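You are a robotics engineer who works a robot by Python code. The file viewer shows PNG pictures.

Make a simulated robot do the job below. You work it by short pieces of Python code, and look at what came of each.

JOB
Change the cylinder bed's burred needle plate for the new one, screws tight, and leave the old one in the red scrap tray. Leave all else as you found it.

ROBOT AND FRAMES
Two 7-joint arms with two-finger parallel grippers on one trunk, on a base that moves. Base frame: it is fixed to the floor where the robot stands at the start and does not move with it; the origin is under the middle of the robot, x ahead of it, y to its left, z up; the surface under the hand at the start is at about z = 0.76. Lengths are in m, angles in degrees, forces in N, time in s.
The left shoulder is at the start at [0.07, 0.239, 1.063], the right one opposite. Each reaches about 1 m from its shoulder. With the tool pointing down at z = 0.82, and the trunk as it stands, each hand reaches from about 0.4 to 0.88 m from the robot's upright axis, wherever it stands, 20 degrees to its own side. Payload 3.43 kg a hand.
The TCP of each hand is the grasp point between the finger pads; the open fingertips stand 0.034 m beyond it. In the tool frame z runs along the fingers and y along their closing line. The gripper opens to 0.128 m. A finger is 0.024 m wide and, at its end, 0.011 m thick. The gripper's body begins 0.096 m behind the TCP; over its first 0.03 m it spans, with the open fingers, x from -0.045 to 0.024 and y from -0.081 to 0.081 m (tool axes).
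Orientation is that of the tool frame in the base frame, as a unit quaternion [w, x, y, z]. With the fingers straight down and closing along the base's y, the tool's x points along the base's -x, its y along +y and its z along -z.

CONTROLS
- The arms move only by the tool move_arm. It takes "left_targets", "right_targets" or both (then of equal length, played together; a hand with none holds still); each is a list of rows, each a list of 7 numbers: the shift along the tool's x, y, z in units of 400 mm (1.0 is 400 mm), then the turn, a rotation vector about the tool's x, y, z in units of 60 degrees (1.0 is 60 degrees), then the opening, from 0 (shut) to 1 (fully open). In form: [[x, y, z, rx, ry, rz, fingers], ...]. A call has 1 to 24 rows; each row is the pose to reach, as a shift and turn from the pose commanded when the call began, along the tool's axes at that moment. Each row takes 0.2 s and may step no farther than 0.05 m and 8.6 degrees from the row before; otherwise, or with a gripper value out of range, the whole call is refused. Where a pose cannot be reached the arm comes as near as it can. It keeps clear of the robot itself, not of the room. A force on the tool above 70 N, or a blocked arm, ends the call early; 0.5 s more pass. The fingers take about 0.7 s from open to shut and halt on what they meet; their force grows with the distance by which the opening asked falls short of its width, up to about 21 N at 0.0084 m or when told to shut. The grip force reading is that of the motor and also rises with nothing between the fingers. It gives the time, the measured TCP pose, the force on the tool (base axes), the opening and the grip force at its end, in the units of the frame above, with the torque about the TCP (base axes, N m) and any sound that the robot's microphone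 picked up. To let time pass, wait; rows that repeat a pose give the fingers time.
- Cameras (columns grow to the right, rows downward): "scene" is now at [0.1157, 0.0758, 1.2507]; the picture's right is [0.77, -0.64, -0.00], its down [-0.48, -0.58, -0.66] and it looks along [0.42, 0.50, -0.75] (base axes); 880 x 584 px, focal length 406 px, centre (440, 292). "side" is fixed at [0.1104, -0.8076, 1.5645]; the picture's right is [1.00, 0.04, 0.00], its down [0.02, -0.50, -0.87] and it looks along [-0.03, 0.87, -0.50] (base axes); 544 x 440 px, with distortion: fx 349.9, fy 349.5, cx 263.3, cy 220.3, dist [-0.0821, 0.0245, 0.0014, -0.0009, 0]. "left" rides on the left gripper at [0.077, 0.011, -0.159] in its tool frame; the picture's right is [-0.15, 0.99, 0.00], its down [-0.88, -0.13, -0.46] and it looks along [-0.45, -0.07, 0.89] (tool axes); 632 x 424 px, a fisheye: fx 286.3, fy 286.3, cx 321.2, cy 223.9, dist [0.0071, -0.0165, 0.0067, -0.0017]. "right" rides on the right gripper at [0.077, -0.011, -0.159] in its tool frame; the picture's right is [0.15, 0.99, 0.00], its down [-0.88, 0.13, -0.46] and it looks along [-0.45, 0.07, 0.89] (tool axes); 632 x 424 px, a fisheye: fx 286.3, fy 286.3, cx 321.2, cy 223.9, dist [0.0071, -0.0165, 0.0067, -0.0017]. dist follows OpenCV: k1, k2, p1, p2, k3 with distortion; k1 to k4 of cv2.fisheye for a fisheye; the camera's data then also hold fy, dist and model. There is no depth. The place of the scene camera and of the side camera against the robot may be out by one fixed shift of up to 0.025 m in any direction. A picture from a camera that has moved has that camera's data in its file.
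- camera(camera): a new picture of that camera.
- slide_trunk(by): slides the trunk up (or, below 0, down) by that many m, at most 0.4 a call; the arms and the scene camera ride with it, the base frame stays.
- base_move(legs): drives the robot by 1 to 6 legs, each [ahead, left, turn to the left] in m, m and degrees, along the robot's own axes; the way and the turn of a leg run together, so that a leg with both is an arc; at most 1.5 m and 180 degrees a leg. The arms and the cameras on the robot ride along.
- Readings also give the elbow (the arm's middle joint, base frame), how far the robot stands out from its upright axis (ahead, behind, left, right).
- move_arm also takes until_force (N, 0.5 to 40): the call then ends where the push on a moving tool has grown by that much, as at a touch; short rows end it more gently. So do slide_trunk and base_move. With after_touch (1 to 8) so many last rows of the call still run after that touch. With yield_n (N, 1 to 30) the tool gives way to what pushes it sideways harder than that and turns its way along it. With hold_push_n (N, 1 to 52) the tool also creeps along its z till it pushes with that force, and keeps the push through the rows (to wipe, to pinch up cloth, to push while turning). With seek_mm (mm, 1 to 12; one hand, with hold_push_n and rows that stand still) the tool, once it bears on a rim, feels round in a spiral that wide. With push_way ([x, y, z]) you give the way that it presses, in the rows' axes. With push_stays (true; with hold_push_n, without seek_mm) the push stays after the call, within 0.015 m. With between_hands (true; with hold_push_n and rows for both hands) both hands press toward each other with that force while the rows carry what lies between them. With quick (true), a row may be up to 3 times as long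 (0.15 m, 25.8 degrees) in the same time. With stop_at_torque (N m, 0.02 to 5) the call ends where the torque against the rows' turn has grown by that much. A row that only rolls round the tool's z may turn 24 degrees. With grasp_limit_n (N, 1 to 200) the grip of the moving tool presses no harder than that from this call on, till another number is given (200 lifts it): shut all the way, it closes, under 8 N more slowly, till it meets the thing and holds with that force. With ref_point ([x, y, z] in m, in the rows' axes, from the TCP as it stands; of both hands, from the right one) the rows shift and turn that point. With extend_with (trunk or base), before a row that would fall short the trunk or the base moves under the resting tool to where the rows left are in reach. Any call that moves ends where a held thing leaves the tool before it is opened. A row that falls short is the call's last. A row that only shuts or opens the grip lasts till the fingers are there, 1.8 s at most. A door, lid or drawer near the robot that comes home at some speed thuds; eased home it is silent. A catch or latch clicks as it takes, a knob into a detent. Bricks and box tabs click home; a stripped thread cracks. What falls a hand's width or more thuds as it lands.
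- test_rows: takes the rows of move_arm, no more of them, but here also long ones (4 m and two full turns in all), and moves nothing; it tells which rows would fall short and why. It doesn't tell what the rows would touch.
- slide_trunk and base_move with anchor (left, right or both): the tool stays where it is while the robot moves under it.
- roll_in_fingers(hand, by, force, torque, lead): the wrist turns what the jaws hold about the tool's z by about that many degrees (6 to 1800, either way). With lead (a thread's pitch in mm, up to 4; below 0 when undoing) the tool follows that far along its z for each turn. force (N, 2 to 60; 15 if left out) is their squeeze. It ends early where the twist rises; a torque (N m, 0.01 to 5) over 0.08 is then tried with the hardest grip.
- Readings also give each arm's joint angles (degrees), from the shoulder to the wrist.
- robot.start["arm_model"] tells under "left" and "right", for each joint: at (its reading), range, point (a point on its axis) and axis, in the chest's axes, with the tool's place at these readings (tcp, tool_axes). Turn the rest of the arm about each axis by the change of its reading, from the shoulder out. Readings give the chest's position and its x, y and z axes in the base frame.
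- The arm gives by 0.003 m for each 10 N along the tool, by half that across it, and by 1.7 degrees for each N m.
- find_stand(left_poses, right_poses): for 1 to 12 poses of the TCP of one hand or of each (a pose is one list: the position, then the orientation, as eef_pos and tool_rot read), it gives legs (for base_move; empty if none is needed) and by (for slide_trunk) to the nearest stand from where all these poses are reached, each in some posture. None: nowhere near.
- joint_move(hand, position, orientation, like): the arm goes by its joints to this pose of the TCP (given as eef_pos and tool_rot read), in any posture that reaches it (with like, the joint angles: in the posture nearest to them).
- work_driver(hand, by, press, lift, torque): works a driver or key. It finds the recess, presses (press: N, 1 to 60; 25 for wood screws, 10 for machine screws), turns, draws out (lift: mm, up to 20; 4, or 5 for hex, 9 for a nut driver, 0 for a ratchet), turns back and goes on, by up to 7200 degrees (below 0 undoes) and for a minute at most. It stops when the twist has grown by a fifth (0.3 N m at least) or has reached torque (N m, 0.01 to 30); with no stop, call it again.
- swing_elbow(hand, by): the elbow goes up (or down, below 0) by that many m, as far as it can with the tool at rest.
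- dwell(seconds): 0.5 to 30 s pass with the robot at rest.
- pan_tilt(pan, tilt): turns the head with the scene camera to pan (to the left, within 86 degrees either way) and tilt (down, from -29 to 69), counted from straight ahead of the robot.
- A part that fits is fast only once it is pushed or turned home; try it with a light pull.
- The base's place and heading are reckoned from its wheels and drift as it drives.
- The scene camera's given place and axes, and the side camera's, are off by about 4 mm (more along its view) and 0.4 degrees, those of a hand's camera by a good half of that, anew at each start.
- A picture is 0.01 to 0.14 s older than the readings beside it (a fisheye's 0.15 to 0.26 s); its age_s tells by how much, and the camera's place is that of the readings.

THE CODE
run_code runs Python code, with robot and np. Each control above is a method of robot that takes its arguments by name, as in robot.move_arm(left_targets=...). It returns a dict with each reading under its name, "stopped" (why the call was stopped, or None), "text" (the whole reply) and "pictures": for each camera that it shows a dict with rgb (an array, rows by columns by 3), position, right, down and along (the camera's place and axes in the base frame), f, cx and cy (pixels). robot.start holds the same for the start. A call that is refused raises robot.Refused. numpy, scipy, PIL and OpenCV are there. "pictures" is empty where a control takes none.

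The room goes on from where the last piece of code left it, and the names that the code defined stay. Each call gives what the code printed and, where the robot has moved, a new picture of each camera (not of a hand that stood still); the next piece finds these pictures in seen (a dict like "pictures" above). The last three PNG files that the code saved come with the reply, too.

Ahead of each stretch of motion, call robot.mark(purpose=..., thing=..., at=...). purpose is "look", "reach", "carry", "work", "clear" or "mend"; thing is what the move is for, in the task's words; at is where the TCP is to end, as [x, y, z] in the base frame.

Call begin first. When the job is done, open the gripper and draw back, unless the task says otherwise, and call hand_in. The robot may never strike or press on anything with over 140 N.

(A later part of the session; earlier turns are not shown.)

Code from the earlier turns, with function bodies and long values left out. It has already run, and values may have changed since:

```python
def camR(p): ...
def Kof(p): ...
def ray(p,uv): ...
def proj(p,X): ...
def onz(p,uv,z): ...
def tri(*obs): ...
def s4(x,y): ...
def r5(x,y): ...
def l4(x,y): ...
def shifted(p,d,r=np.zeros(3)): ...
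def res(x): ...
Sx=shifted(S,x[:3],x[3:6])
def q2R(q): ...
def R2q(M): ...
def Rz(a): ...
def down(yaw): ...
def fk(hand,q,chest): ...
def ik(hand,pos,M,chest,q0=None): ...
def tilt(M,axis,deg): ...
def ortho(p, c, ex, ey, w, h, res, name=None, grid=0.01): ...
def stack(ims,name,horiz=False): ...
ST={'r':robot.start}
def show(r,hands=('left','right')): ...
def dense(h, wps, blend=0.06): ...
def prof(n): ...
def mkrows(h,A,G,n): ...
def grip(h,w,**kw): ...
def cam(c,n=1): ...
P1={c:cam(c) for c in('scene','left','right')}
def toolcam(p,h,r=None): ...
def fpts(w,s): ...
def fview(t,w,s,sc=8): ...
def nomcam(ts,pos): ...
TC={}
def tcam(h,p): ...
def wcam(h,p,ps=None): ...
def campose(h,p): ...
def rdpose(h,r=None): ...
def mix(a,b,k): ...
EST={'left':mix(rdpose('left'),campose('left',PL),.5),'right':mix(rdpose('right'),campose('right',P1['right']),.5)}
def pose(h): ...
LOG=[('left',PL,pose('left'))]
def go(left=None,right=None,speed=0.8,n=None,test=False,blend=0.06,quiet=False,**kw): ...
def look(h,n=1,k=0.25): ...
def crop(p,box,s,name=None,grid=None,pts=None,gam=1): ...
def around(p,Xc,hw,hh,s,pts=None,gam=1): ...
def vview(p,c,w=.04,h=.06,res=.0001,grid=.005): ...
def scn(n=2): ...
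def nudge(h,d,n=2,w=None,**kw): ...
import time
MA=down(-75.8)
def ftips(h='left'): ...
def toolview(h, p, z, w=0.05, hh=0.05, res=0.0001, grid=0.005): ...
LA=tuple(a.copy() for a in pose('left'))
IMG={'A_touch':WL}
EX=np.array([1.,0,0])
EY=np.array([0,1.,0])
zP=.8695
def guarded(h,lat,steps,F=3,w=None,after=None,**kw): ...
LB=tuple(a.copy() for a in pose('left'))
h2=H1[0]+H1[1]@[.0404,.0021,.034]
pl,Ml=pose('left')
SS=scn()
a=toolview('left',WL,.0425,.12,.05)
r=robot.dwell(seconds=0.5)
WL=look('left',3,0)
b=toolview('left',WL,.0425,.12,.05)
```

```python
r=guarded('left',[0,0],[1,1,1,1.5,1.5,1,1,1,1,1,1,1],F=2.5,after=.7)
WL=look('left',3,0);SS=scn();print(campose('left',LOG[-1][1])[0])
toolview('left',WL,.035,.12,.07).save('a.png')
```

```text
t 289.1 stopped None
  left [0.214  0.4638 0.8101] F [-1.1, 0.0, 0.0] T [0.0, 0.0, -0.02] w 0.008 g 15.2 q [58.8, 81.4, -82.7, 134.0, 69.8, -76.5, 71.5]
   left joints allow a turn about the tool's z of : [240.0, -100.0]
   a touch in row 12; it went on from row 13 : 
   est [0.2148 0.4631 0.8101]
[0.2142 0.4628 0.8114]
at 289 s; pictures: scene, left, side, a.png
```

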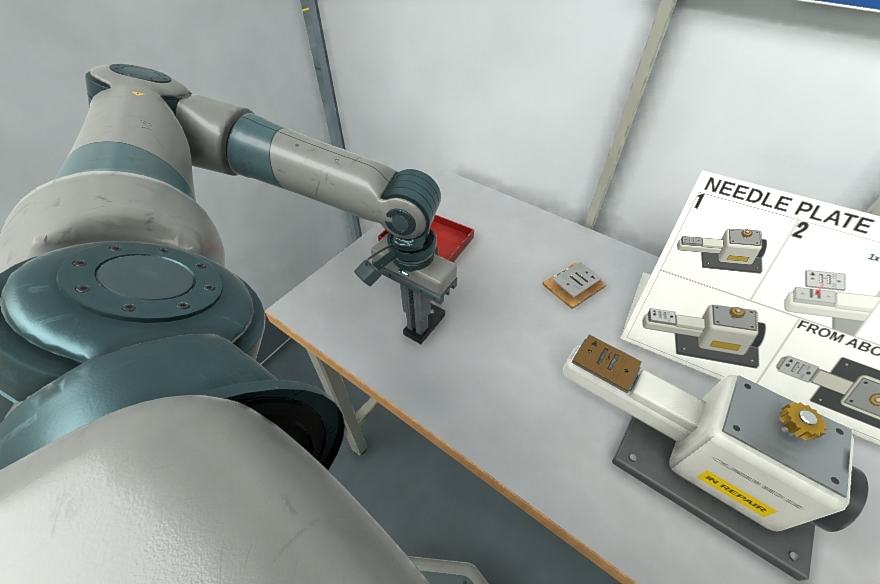

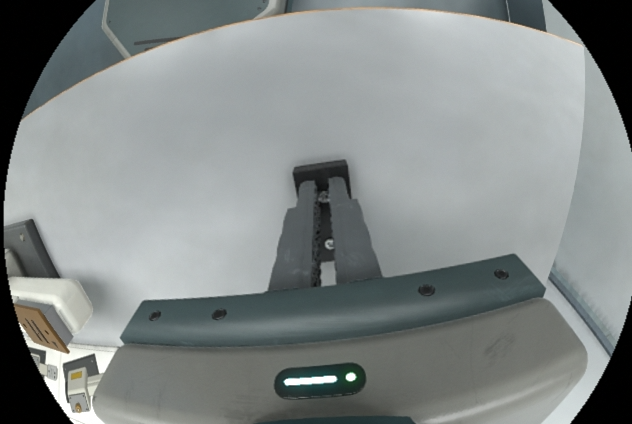

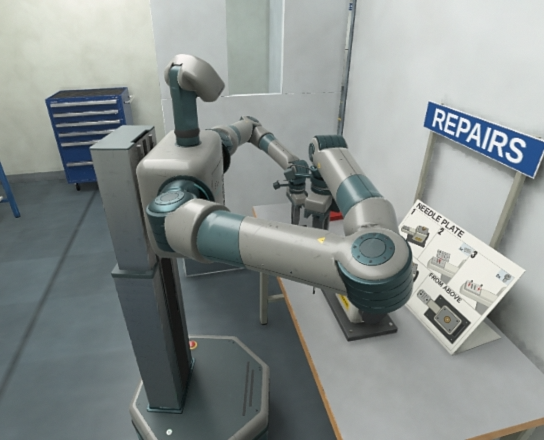

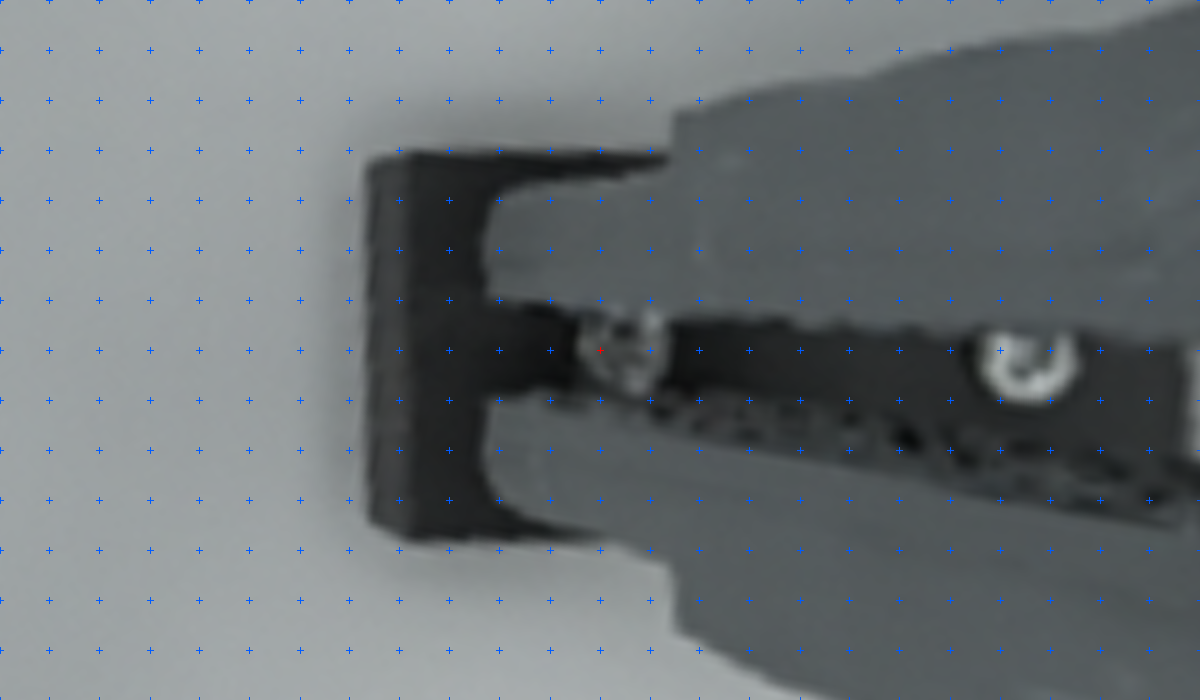

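```python
H2=(np.array([.2144,.4632,.8108]),pose('left')[1]); EST['left']=H2
robot.mark(purpose='clear',thing='needle plate screw',at=(H2[0]+[0,0,.04]).tolist())
r=grip('left',0.02)
IMG['h2_open']=look('left',3,0)
def settle(s=0.5):
    ST['r']=robot.dwell(seconds=s)
p0,M=pose('left'); PC=(LA[0]+LB[0])/2; PC[2]=.9033; pt=PC+[0,0,.012]
wl=[(p0+[0,0,.04],None,.024),([.285,.36,.935],mix((p0,M),(p0,MA),.55)[1],.06),(pt+[0,0,.02],MA,.076),(pt,MA,.076)]
robot.mark(purpose='reach',thing='burred needle plate',at=(PC-[0,0,.005]).tolist())
r=go(left=wl,blend=.04,speed=.75); settle()
WL=look('left',3); pl,Ml=pose('left'); print(pl,Ml[:,2]); IMG['old_above']=WL
toolview('left',WL,pl[2]-zP,.12,.09).save('a.png')
toolview('left',IMG['h2_open'],.035,.12,.07).save('b.png')
```

```text
t 289.6 stopped None
  left [0.2143 0.4639 0.81  ] F [0.3, 0.6, -0.5] T [-0.01, -0.02, 0.03] w 0.02 g 0.2 q [58.8, 81.4, -82.6, 133.9, 70.0, -76.5, 71.4]
   left_mean force : [0.25, 0.15, -0.02]
   right_mean force : [-0.43, 0.33, -1.13]
   left joints allow a turn about the tool's z of : [240.0, -100.0]
t 294.0 stopped None
  left [0.3485 0.1827 0.9141] F [1.3, 0.9, 0.0] T [-0.01, 0.06, 0.03] w 0.0741 g 0.1 q [77.3, 35.2, -79.2, 120.4, 82.4, -98.1, 8.4]
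   left joints allow a turn about the tool's z of : [180.0, -160.0]
   err mm [ 0.5 -2.8 -1.2] deg [-0.05 -0.25  0.34]
[0.3481 0.1841 0.9152] [ 0.0013  0.0006 -1.    ]
at 295 s; pictures: scene, left, side, a.png, b.png
```

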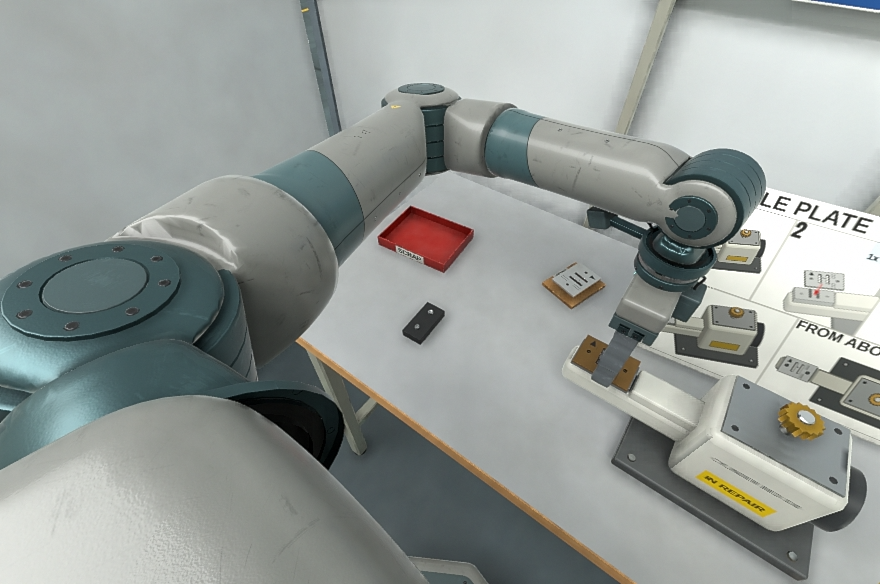

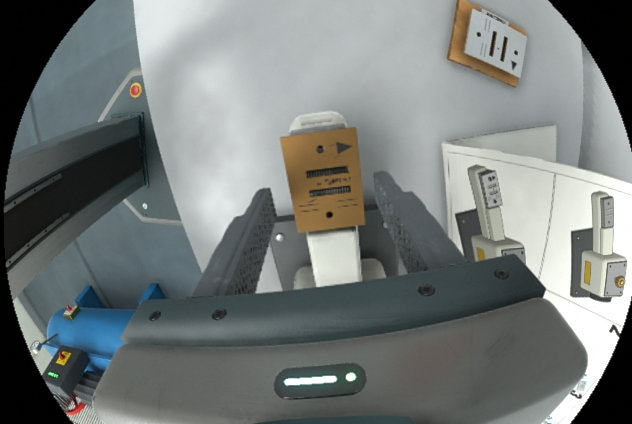

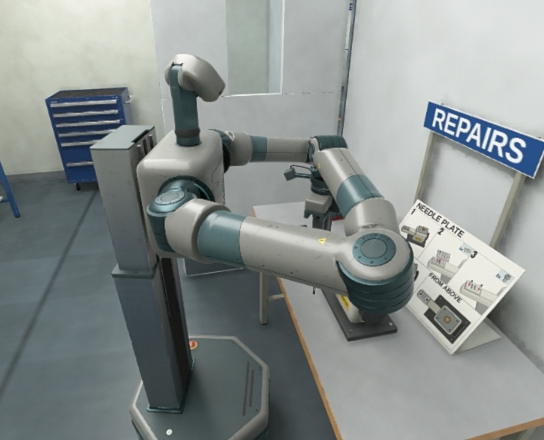

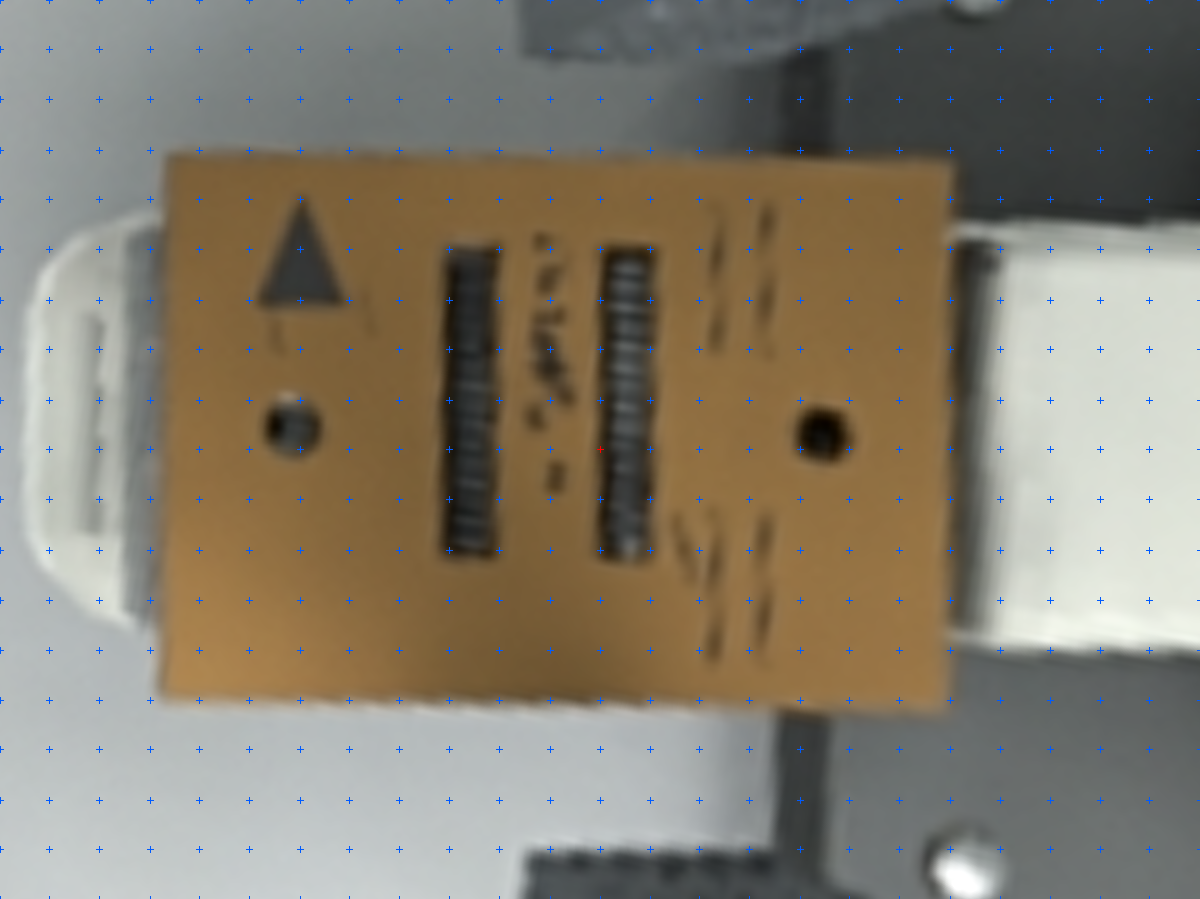

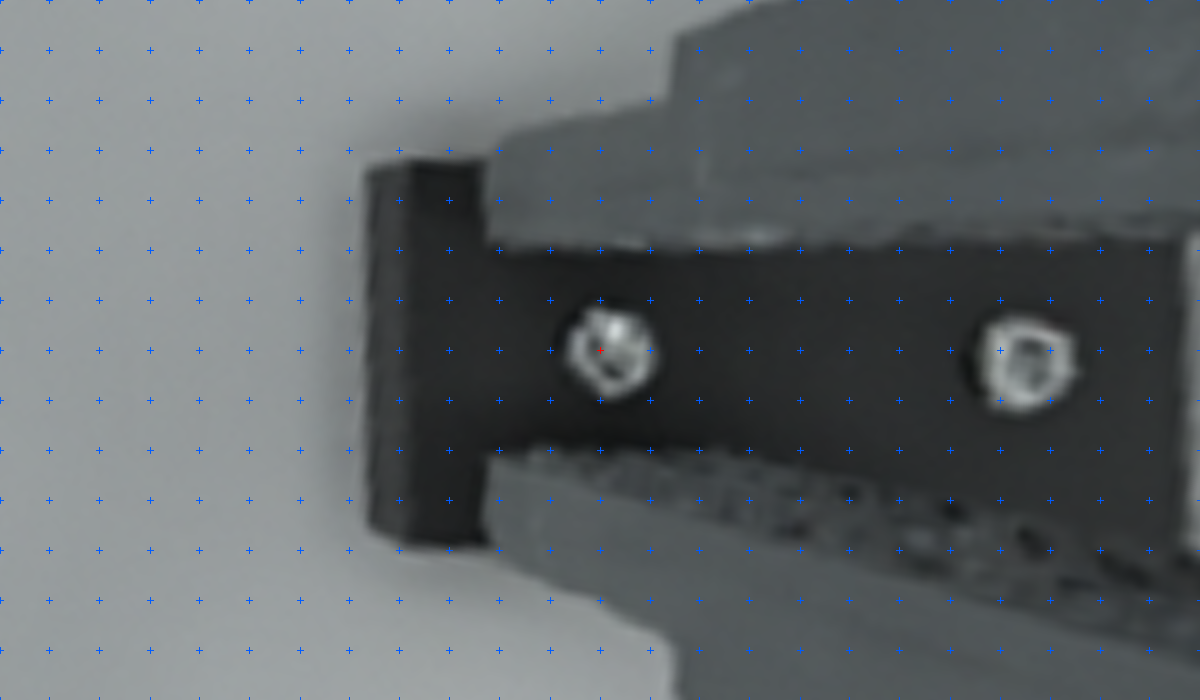

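```python
pn=pl+Ml@[.004,.0018,0]; pn[2]=.8985; Mn=tilt(Ml,2,.75)
r=go(left=[(pn,Mn,.066)],n=4)
r=grip('left',0)
WL=look('left',3,0); IMG['old_grip']=WL; OLD=tuple(a.copy() for a in pose('left')); print(campose('left',LOG[-1][1]),rdpose('left'))
SS=scn(3); IMG['old_grip_scene']=SS; WR=look('right',3,0); IMG['old_grip_right']=WR
toolview('left',WL,.029,.12,.09).save('a.png')
stack([around(p,PC-[0,0,.034],50,50,6) for p in(WR,SS)],'b.png',True)
# the tray, from the first left pictures
c_=np.array([.385,.645,.788])
stack([ortho(wcam('left',P1['left'],campose('left',P1['left'])),c_,EX,EY,.24,.26,.0005,grid=.02),ortho(SS,c_,EX,EY,.24,.26,.0005,grid=.02)],'c.png',True)
```

```text
t 296.4 stopped None
  left [0.3484 0.1869 0.8975] F [-0.3, -0.7, 0.1] T [0.01, -0.04, -0.02] w 0.0669 g 0.1 q [75.8, 36.0, -80.1, 120.1, 80.7, -97.0, 6.3]
   left joints allow a turn about the tool's z of : [180.0, -170.0]
   err mm [-0.5 -1.5 -1. ] deg [0.11 0.25 0.12]
t 297.5 stopped None
  left [0.3479 0.1873 0.8976] F [0.3, 0.2, 0.8] T [-0.02, 0.0, -0.01] w 0.0559 g 21.0 q [75.8, 36.1, -80.0, 120.2, 80.7, -97.0, 6.3]
   left_mean force : [0.07, -0.21, 0.23]
   right_mean force : [0.15, 0.09, -1.0]
   left joints allow a turn about the tool's z of : [180.0, -170.0]
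(array([0.3475, 0.1879, 0.8985]), array([[-0.2347,  0.9721, -0.0022],
       [ 0.9721,  0.2347,  0.0027],
       [ 0.0031, -0.0015, -1.    ]])) (array([0.3479, 0.1873, 0.8976]), array([[-0.2359,  0.9718, -0.0031],
       [ 0.9718,  0.2359,  0.0025],
       [ 0.0031, -0.0025, -1.    ]]))
box 461 124 scale 6
box 558 309 scale 6
at 298 s; pictures: scene, left, side, a.png, b.png, c.png
```

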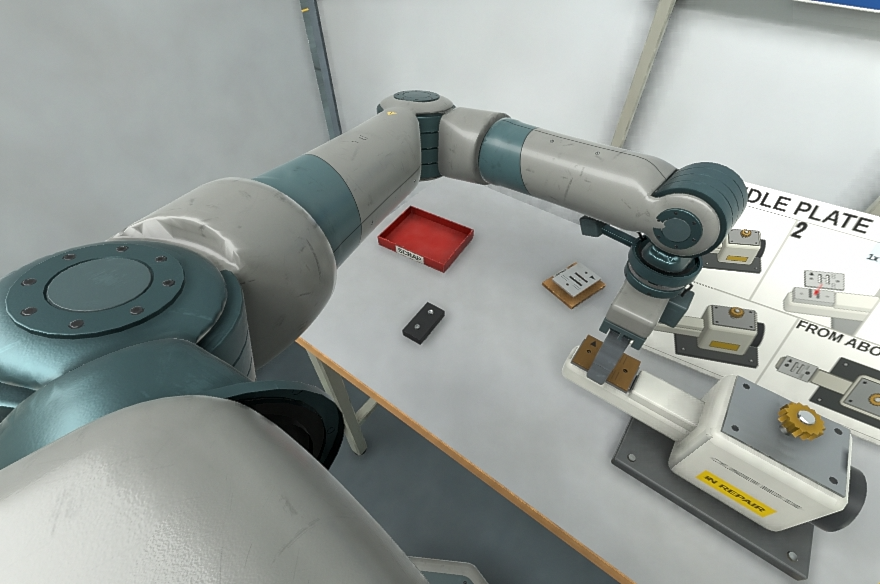

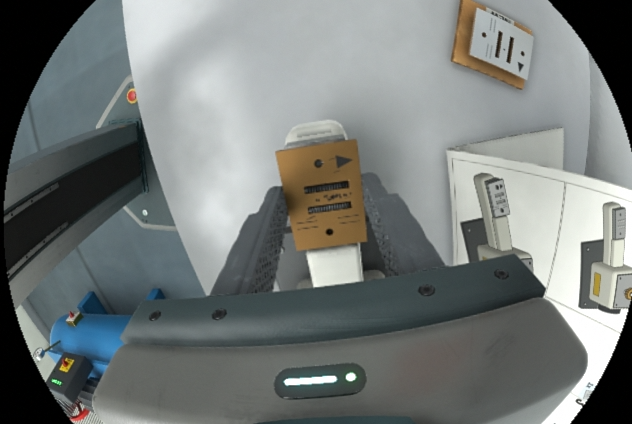

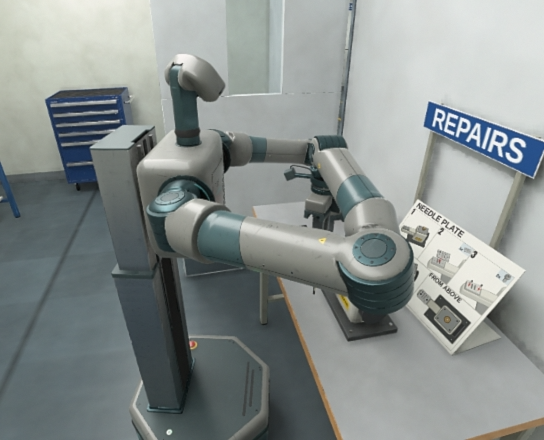

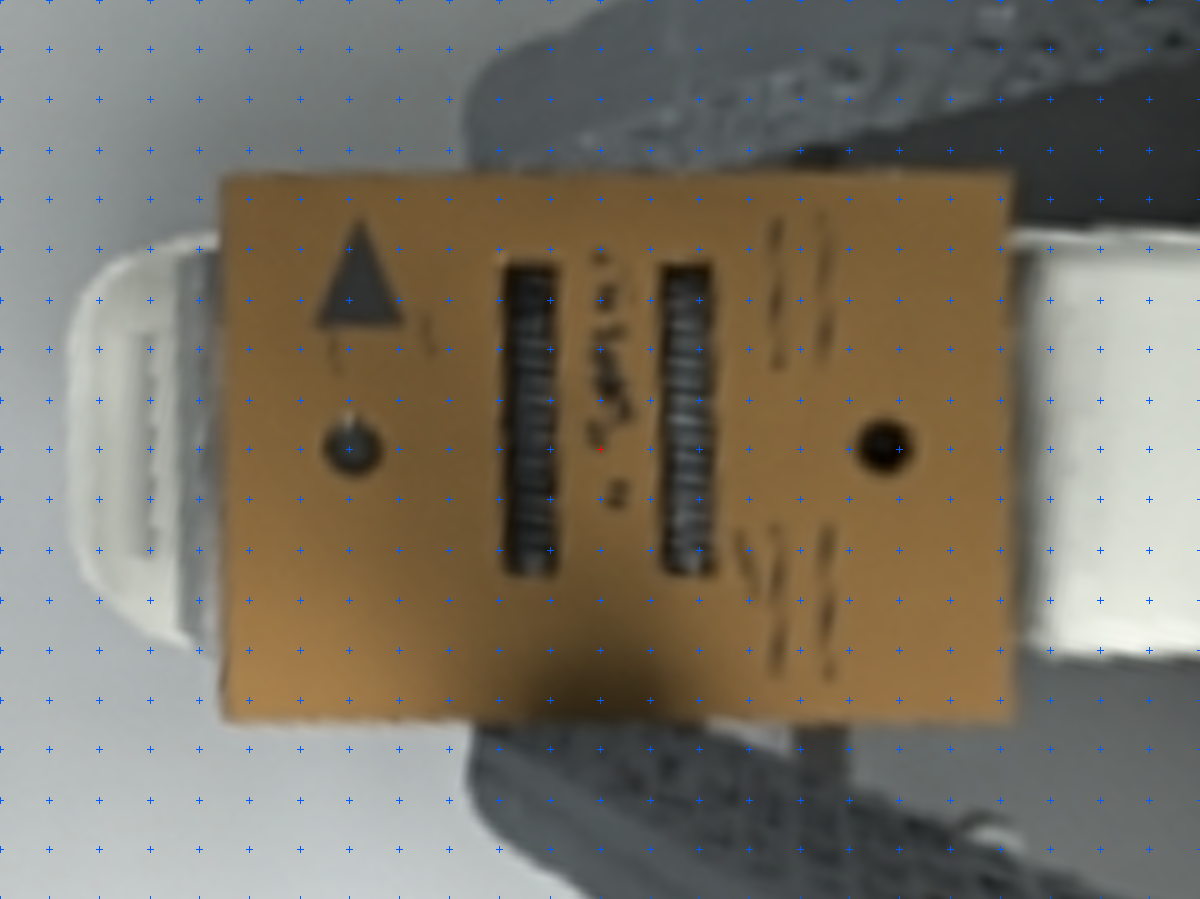

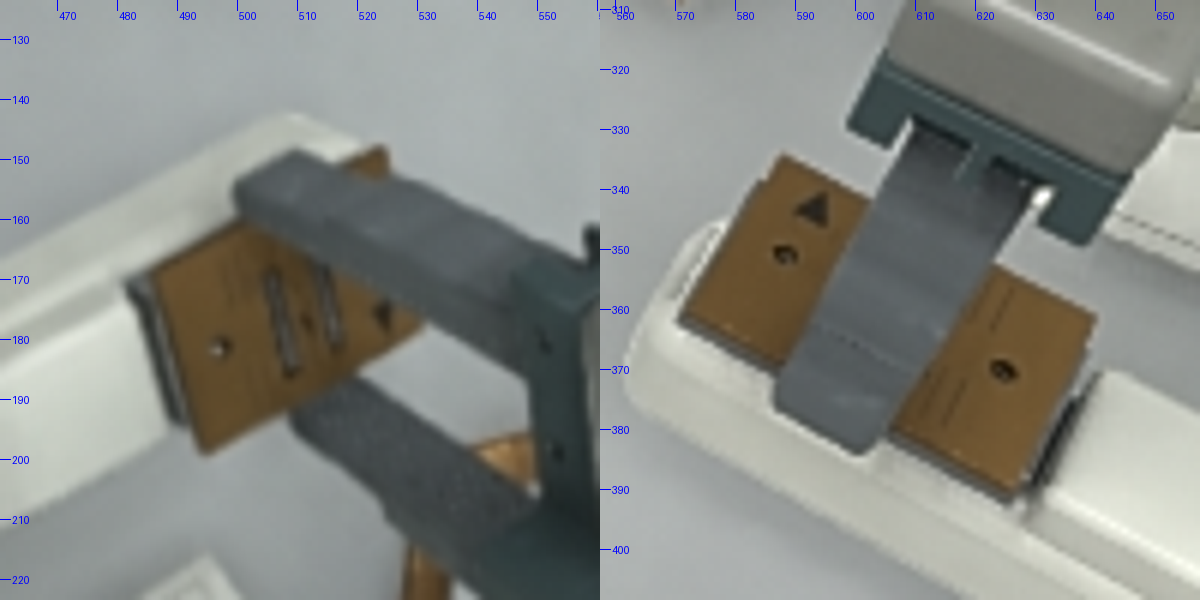

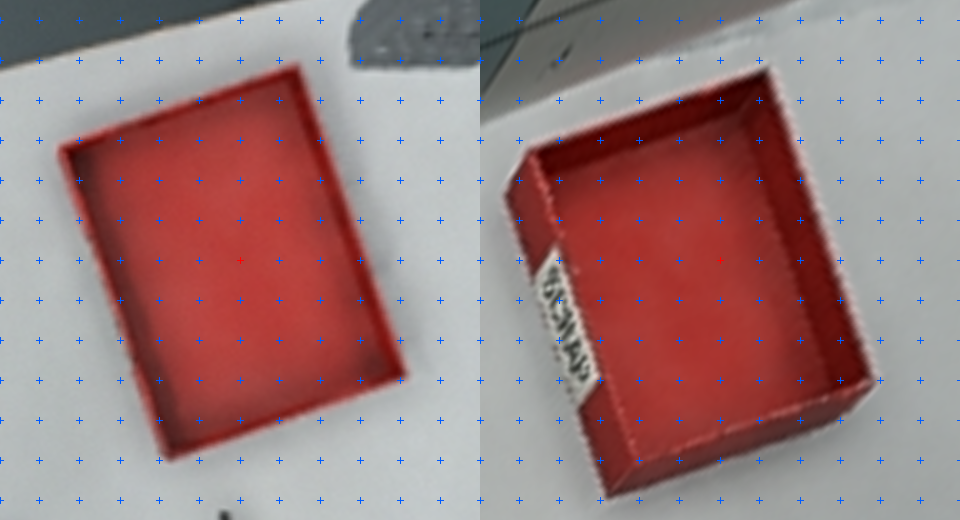

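```python
p0,M=pose('left'); pT=np.array([.381,.642,.815]); MT=down(-71)
robot.mark(purpose='carry',thing='burred needle plate',at=[.381,.642,.80])
r=go(left=[(p0+[0,0,.02],None,0)],n=4,until_force=8)
WL=look('left',2,0); IMG['old_lift']=WL
toolview('left',WL,.029,.12,.09).save('a.png')
if r['stopped'] is None and r['left_width']>.05:
    r=go(left=[(p0+[0,.08,.04],None,0),(pT+[0,-.02,.07],MT,0),(pT,MT,0)],blend=.06,speed=.65)
    WL=look('left',2); toolview('left',WL,.029,.24,.18,.0002,.01).save('b.png')
    SS=scn(3);WR=look('right',3,0); IMG['bare_scene']=SS
    stack([around(p,PC-[0,0,.034],50,50,6) for p in(WR,SS)],'c.png',True)
```

```text
t 299.0 stopped None
  left [0.3481 0.1872 0.9171] F [0.2, 0.5, -0.8] T [-0.01, 0.02, 0.0] w 0.0559 g 20.9 q [77.4, 35.9, -78.9, 120.4, 82.9, -98.3, 6.7]
   left joints allow a turn about the tool's z of : [180.0, -170.0]
   err mm [-0.8 -1.2 -1.4] deg [0.11 0.25 0.12]
t 304.0 stopped None
  left [0.3811 0.6417 0.8145] F [-0.2, 0.1, -1.6] T [0.0, 0.0, -0.03] w 0.0559 g 20.9 q [65.1, 74.1, -77.9, 88.8, 83.3, -77.7, -56.2]
   left joints allow a turn about the tool's z of : [110.0, -230.0]
   err mm [ 0.1 -0.3 -0.5] deg [ 0.09 -0.07 -0.04]
box 461 124 scale 6
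box 559 309 scale 6
at 304 s; pictures: scene, left, side, a.png, b.png, c.png
```

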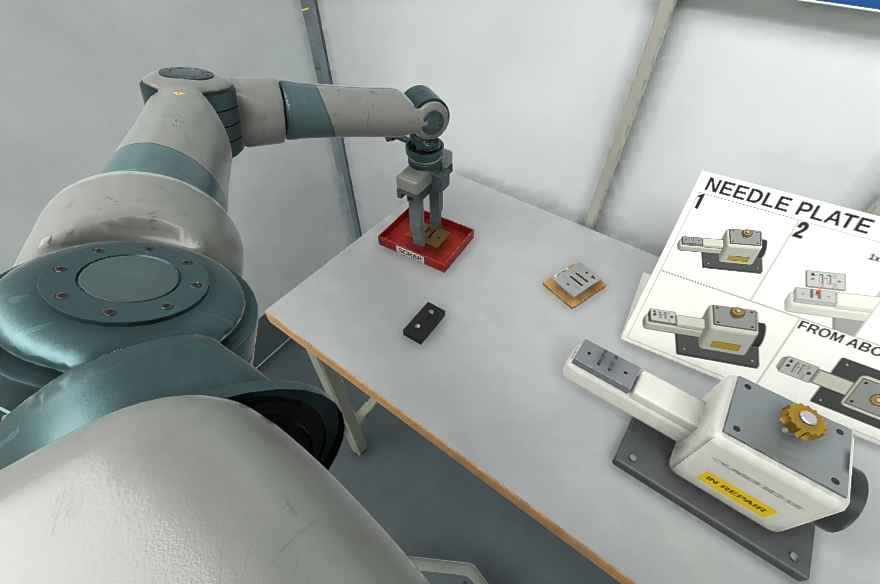

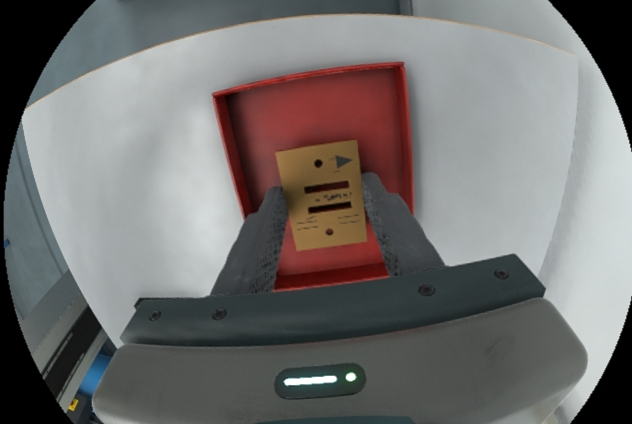

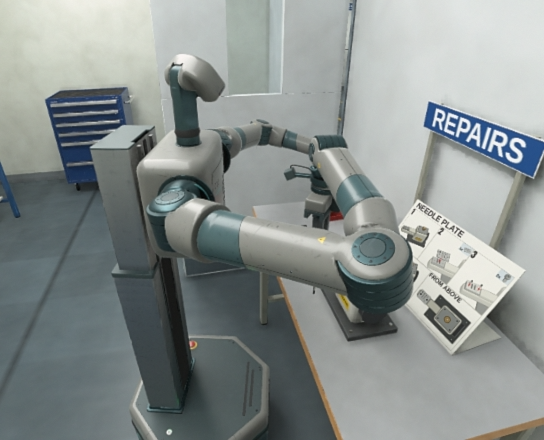

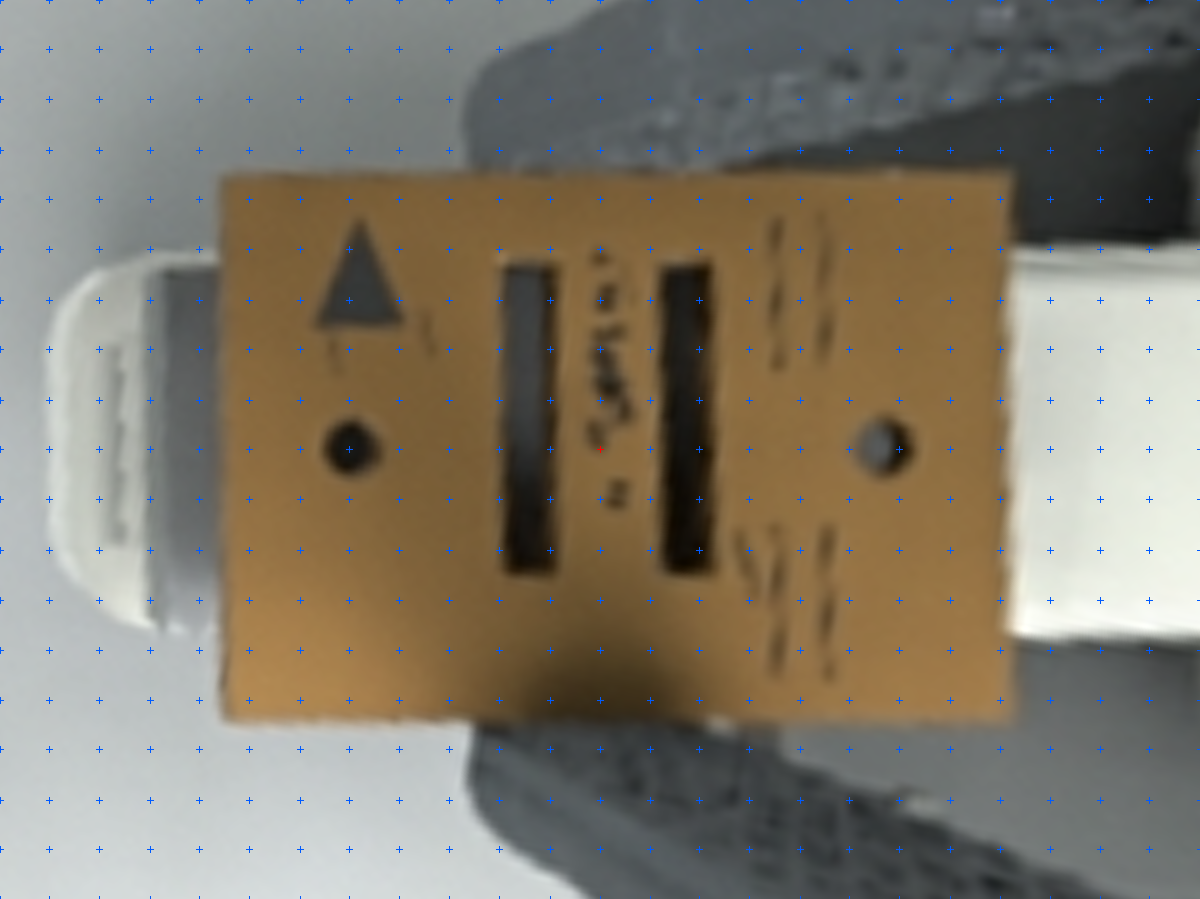

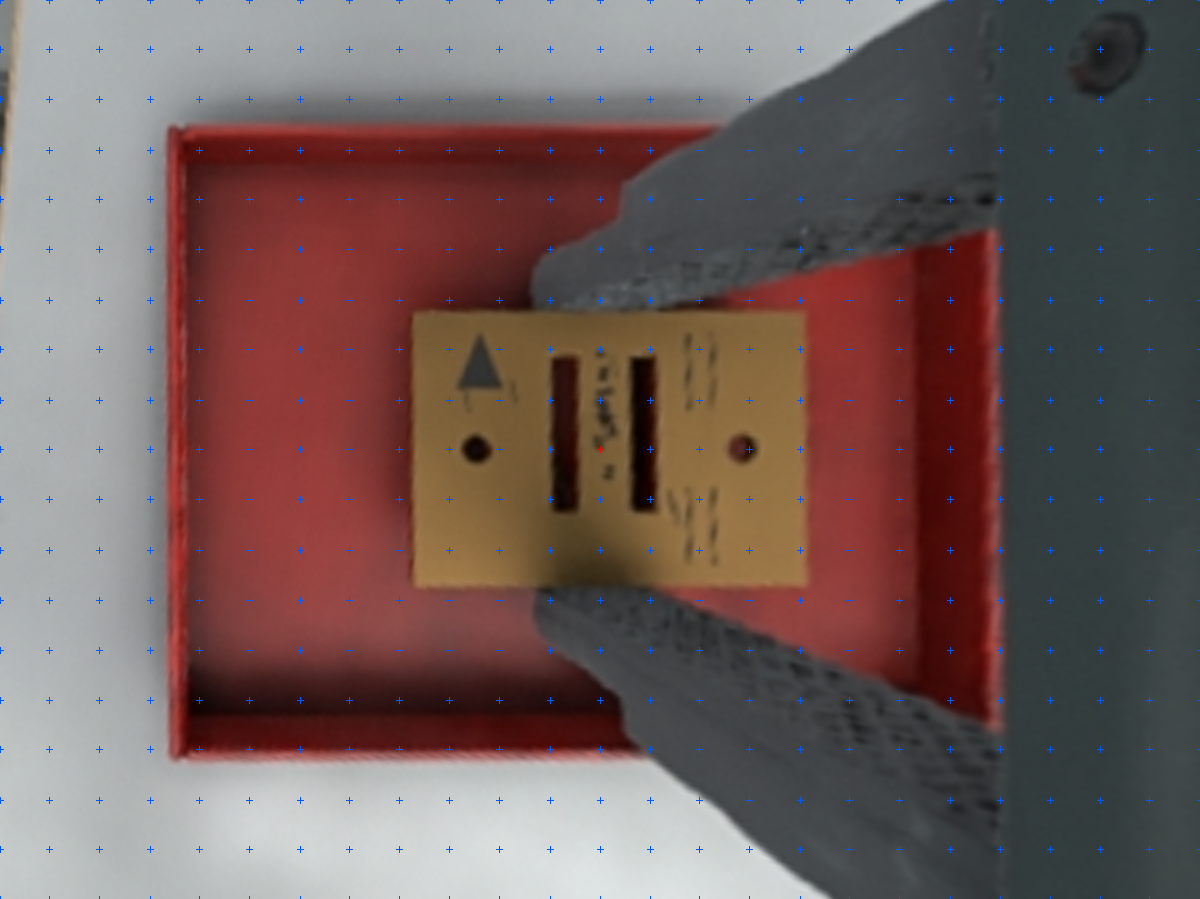

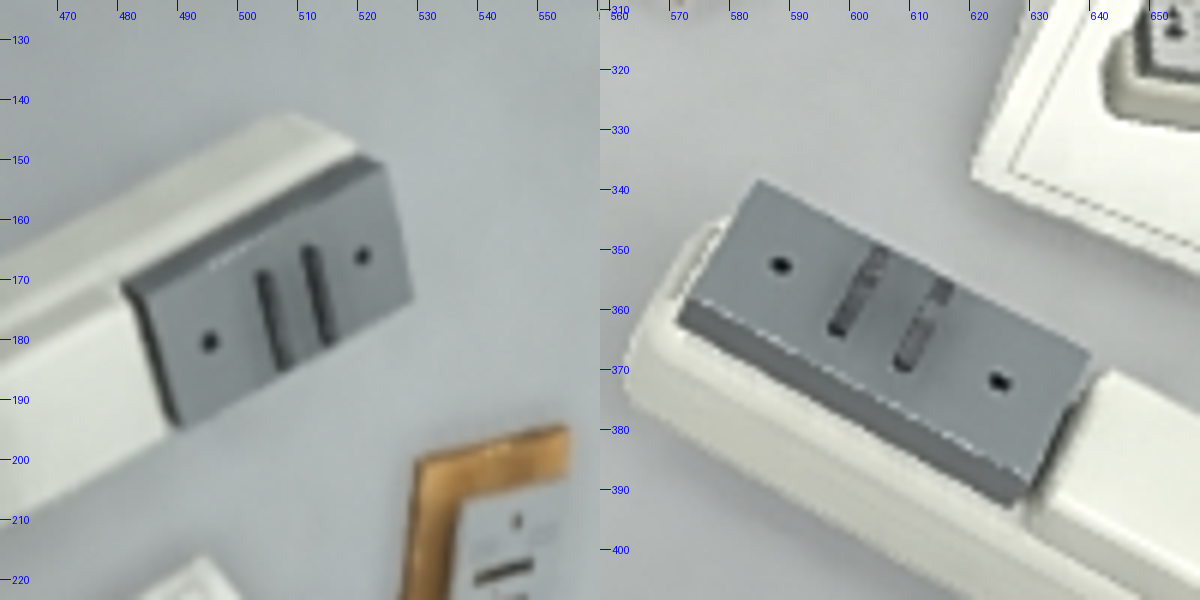

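```python
r=guarded('left',[0,0],[4,3,3,2]+[1]*10,F=2.5,after=1.0)
robot.mark(purpose='clear',thing='burred needle plate',at=[.381,.642,.86])
if r['left_eef_pos'][2]<.805: r=grip('left',.072)
WL=look('left',2,.4)
cN=np.array([.524,.349,.783])
ims=[ortho(IMG[k],cN,EX,EY,.11,.10,.0002) for k in('old_above','A_touch')]
ims2=[ortho(wcam(*LOG[0]),cN,EX,EY,.11,.10,.0002),ortho(wcam(*LOG[8]),cN,EX,EY,.11,.10,.0002)]
print(LOG[8][0],[p['position'] for p in(IMG['old_above'],IMG['A_touch'],wcam(*LOG[0]),wcam(*LOG[8]))])
stack([np.concatenate([np.asarray(i) for i in ims],1),np.concatenate([np.asarray(i) for i in ims2],1)],'a.png')
print('card top', tri((wcam(*LOG[2]),(541,234)),(wcam(*LOG[8]),(577,313)),(scn(),(701,170))))
print('card bottom', tri((wcam(*LOG[2]),(393,95)),(IMG['old_above'],(443,142)),(scn(),(620.5,338))))
```

```text
t 307.3 stopped None
  left [0.3806 0.6422 0.7981] F [0.8, 0.2, -1.0] T [0.0, -0.01, 0.01] w 0.0559 g 21.5 q [63.5, 73.4, -78.2, 87.9, 82.8, -75.9, -56.3]
   left joints allow a turn about the tool's z of : [110.0, -230.0]
   a touch in row 13; it went on from row 15 : 
   est [0.381  0.6419 0.7981]
t 307.9 stopped None
  left [0.3818 0.6418 0.7981] F [-0.6, 0.0, -0.6] T [0.02, 0.01, 0.0] w 0.0717 g 0.0 q [63.5, 73.4, -78.2, 88.0, 82.9, -75.9, -56.3]
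   left_mean force : [-0.14, 0.01, -0.2]
   right_mean force : [0.44, 0.02, -1.18]
   left joints allow a turn about the tool's z of : [110.0, -230.0]
left [array([0.3389, 0.2586, 1.0738]), array([0.3326, 0.2863, 1.0623]), array([0.3899, 0.4789, 1.0247]), array([0.2847, 0.4796, 0.9745])]
card top (array([0.6202, 0.2671, 1.0229]), [0.0014, 0.0013, 0.0005])
card bottom (array([0.4829, 0.2168, 0.7634]), [0.0013, 0.0027, 0.0018])
at 308 s; pictures: scene, left, side, a.png
```

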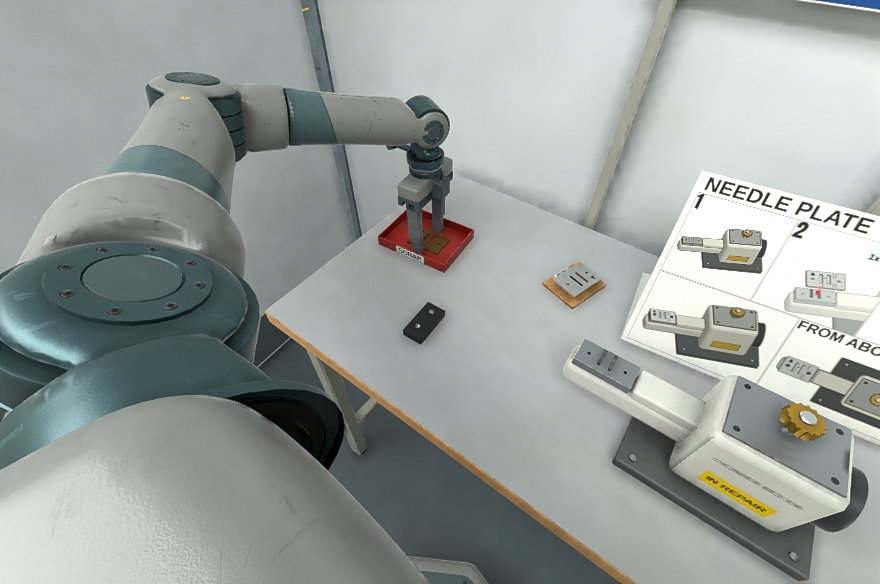

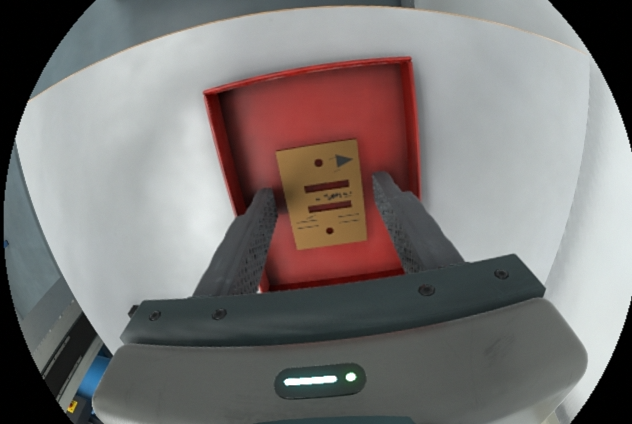

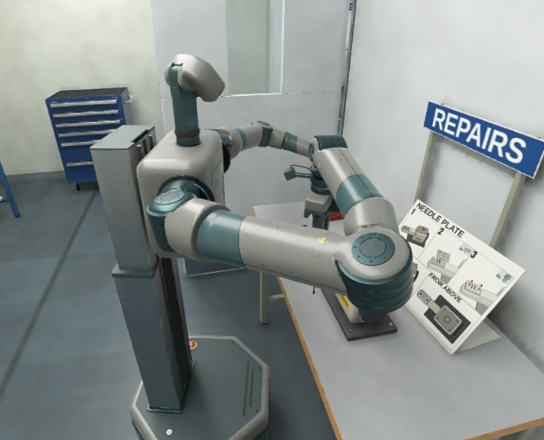

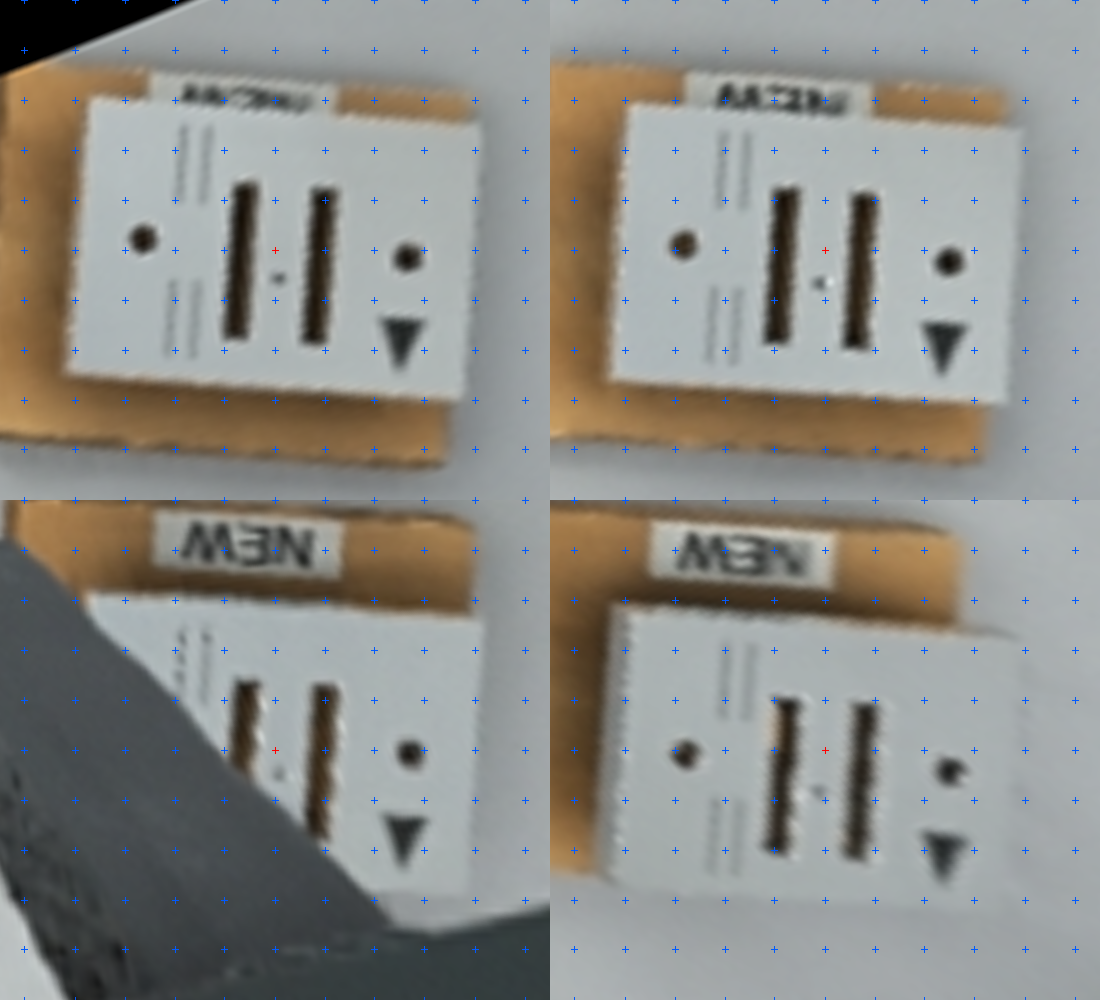

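```python
o,d=ray(TC['left'],(587,350)); print('palm corner',o+d*(0.024-o[0])/d[0], o+d*(0.015-o[0])/d[0])
print('post',tri((Sx,(560,100)),(scn(),(630,130))),onz(scn(),(592,228),.76))
p0,M=pose('left'); MN=down(-183.9); pN=np.array([.5235,.349,.783+.034+.014])
Mmid=down(-170)
wl=[(p0+[0,0,.06],None,.074),([.49,.44,.865],Mmid,.076),(pN+[0,0,.015],MN,.076),(pN,MN,.076)]
go(left=wl,test=True,blend=.04)
robot.mark(purpose='reach',thing='new needle plate',at=[.5235,.349,.811])
r=go(left=wl,blend=.04,speed=.8); settle(.8)
WL=look('left',3); pl,Ml=pose('left'); print(pl,Ml[:,2],rdpose('left')[0]); IMG['new_above']=WL
toolview('left',WL,pl[2]-.783,.12,.09).save('a.png')
```

```text
palm corner [ 0.024   0.0612 -0.1371] [ 0.015   0.0703 -0.1332]
post (array([0.6988, 0.4344, 0.9743]), [0.0186, 0.0186]) [0.6957 0.4343 0.76  ]
rows 22 maxstep 0.7887107361239468
every row is in reach
t 313.4 stopped None
  left [0.5229 0.3481 0.8303] F [-0.2, -0.9, -0.6] T [0.04, -0.01, 0.04] w 0.0749 g 0.2 q [73.9, 41.0, -80.9, 83.0, 78.2, -86.9, -142.3]
   left joints allow a turn about the tool's z of : [30.0, -320.0]
   err mm [-0.6 -0.9 -0.7] deg [-0.11  0.12  0.12]
[0.5227 0.3483 0.8309] [-0.0011 -0.0009 -1.    ] [0.5225 0.3485 0.83  ]
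at 314 s; pictures: scene, left, side, a.png
```

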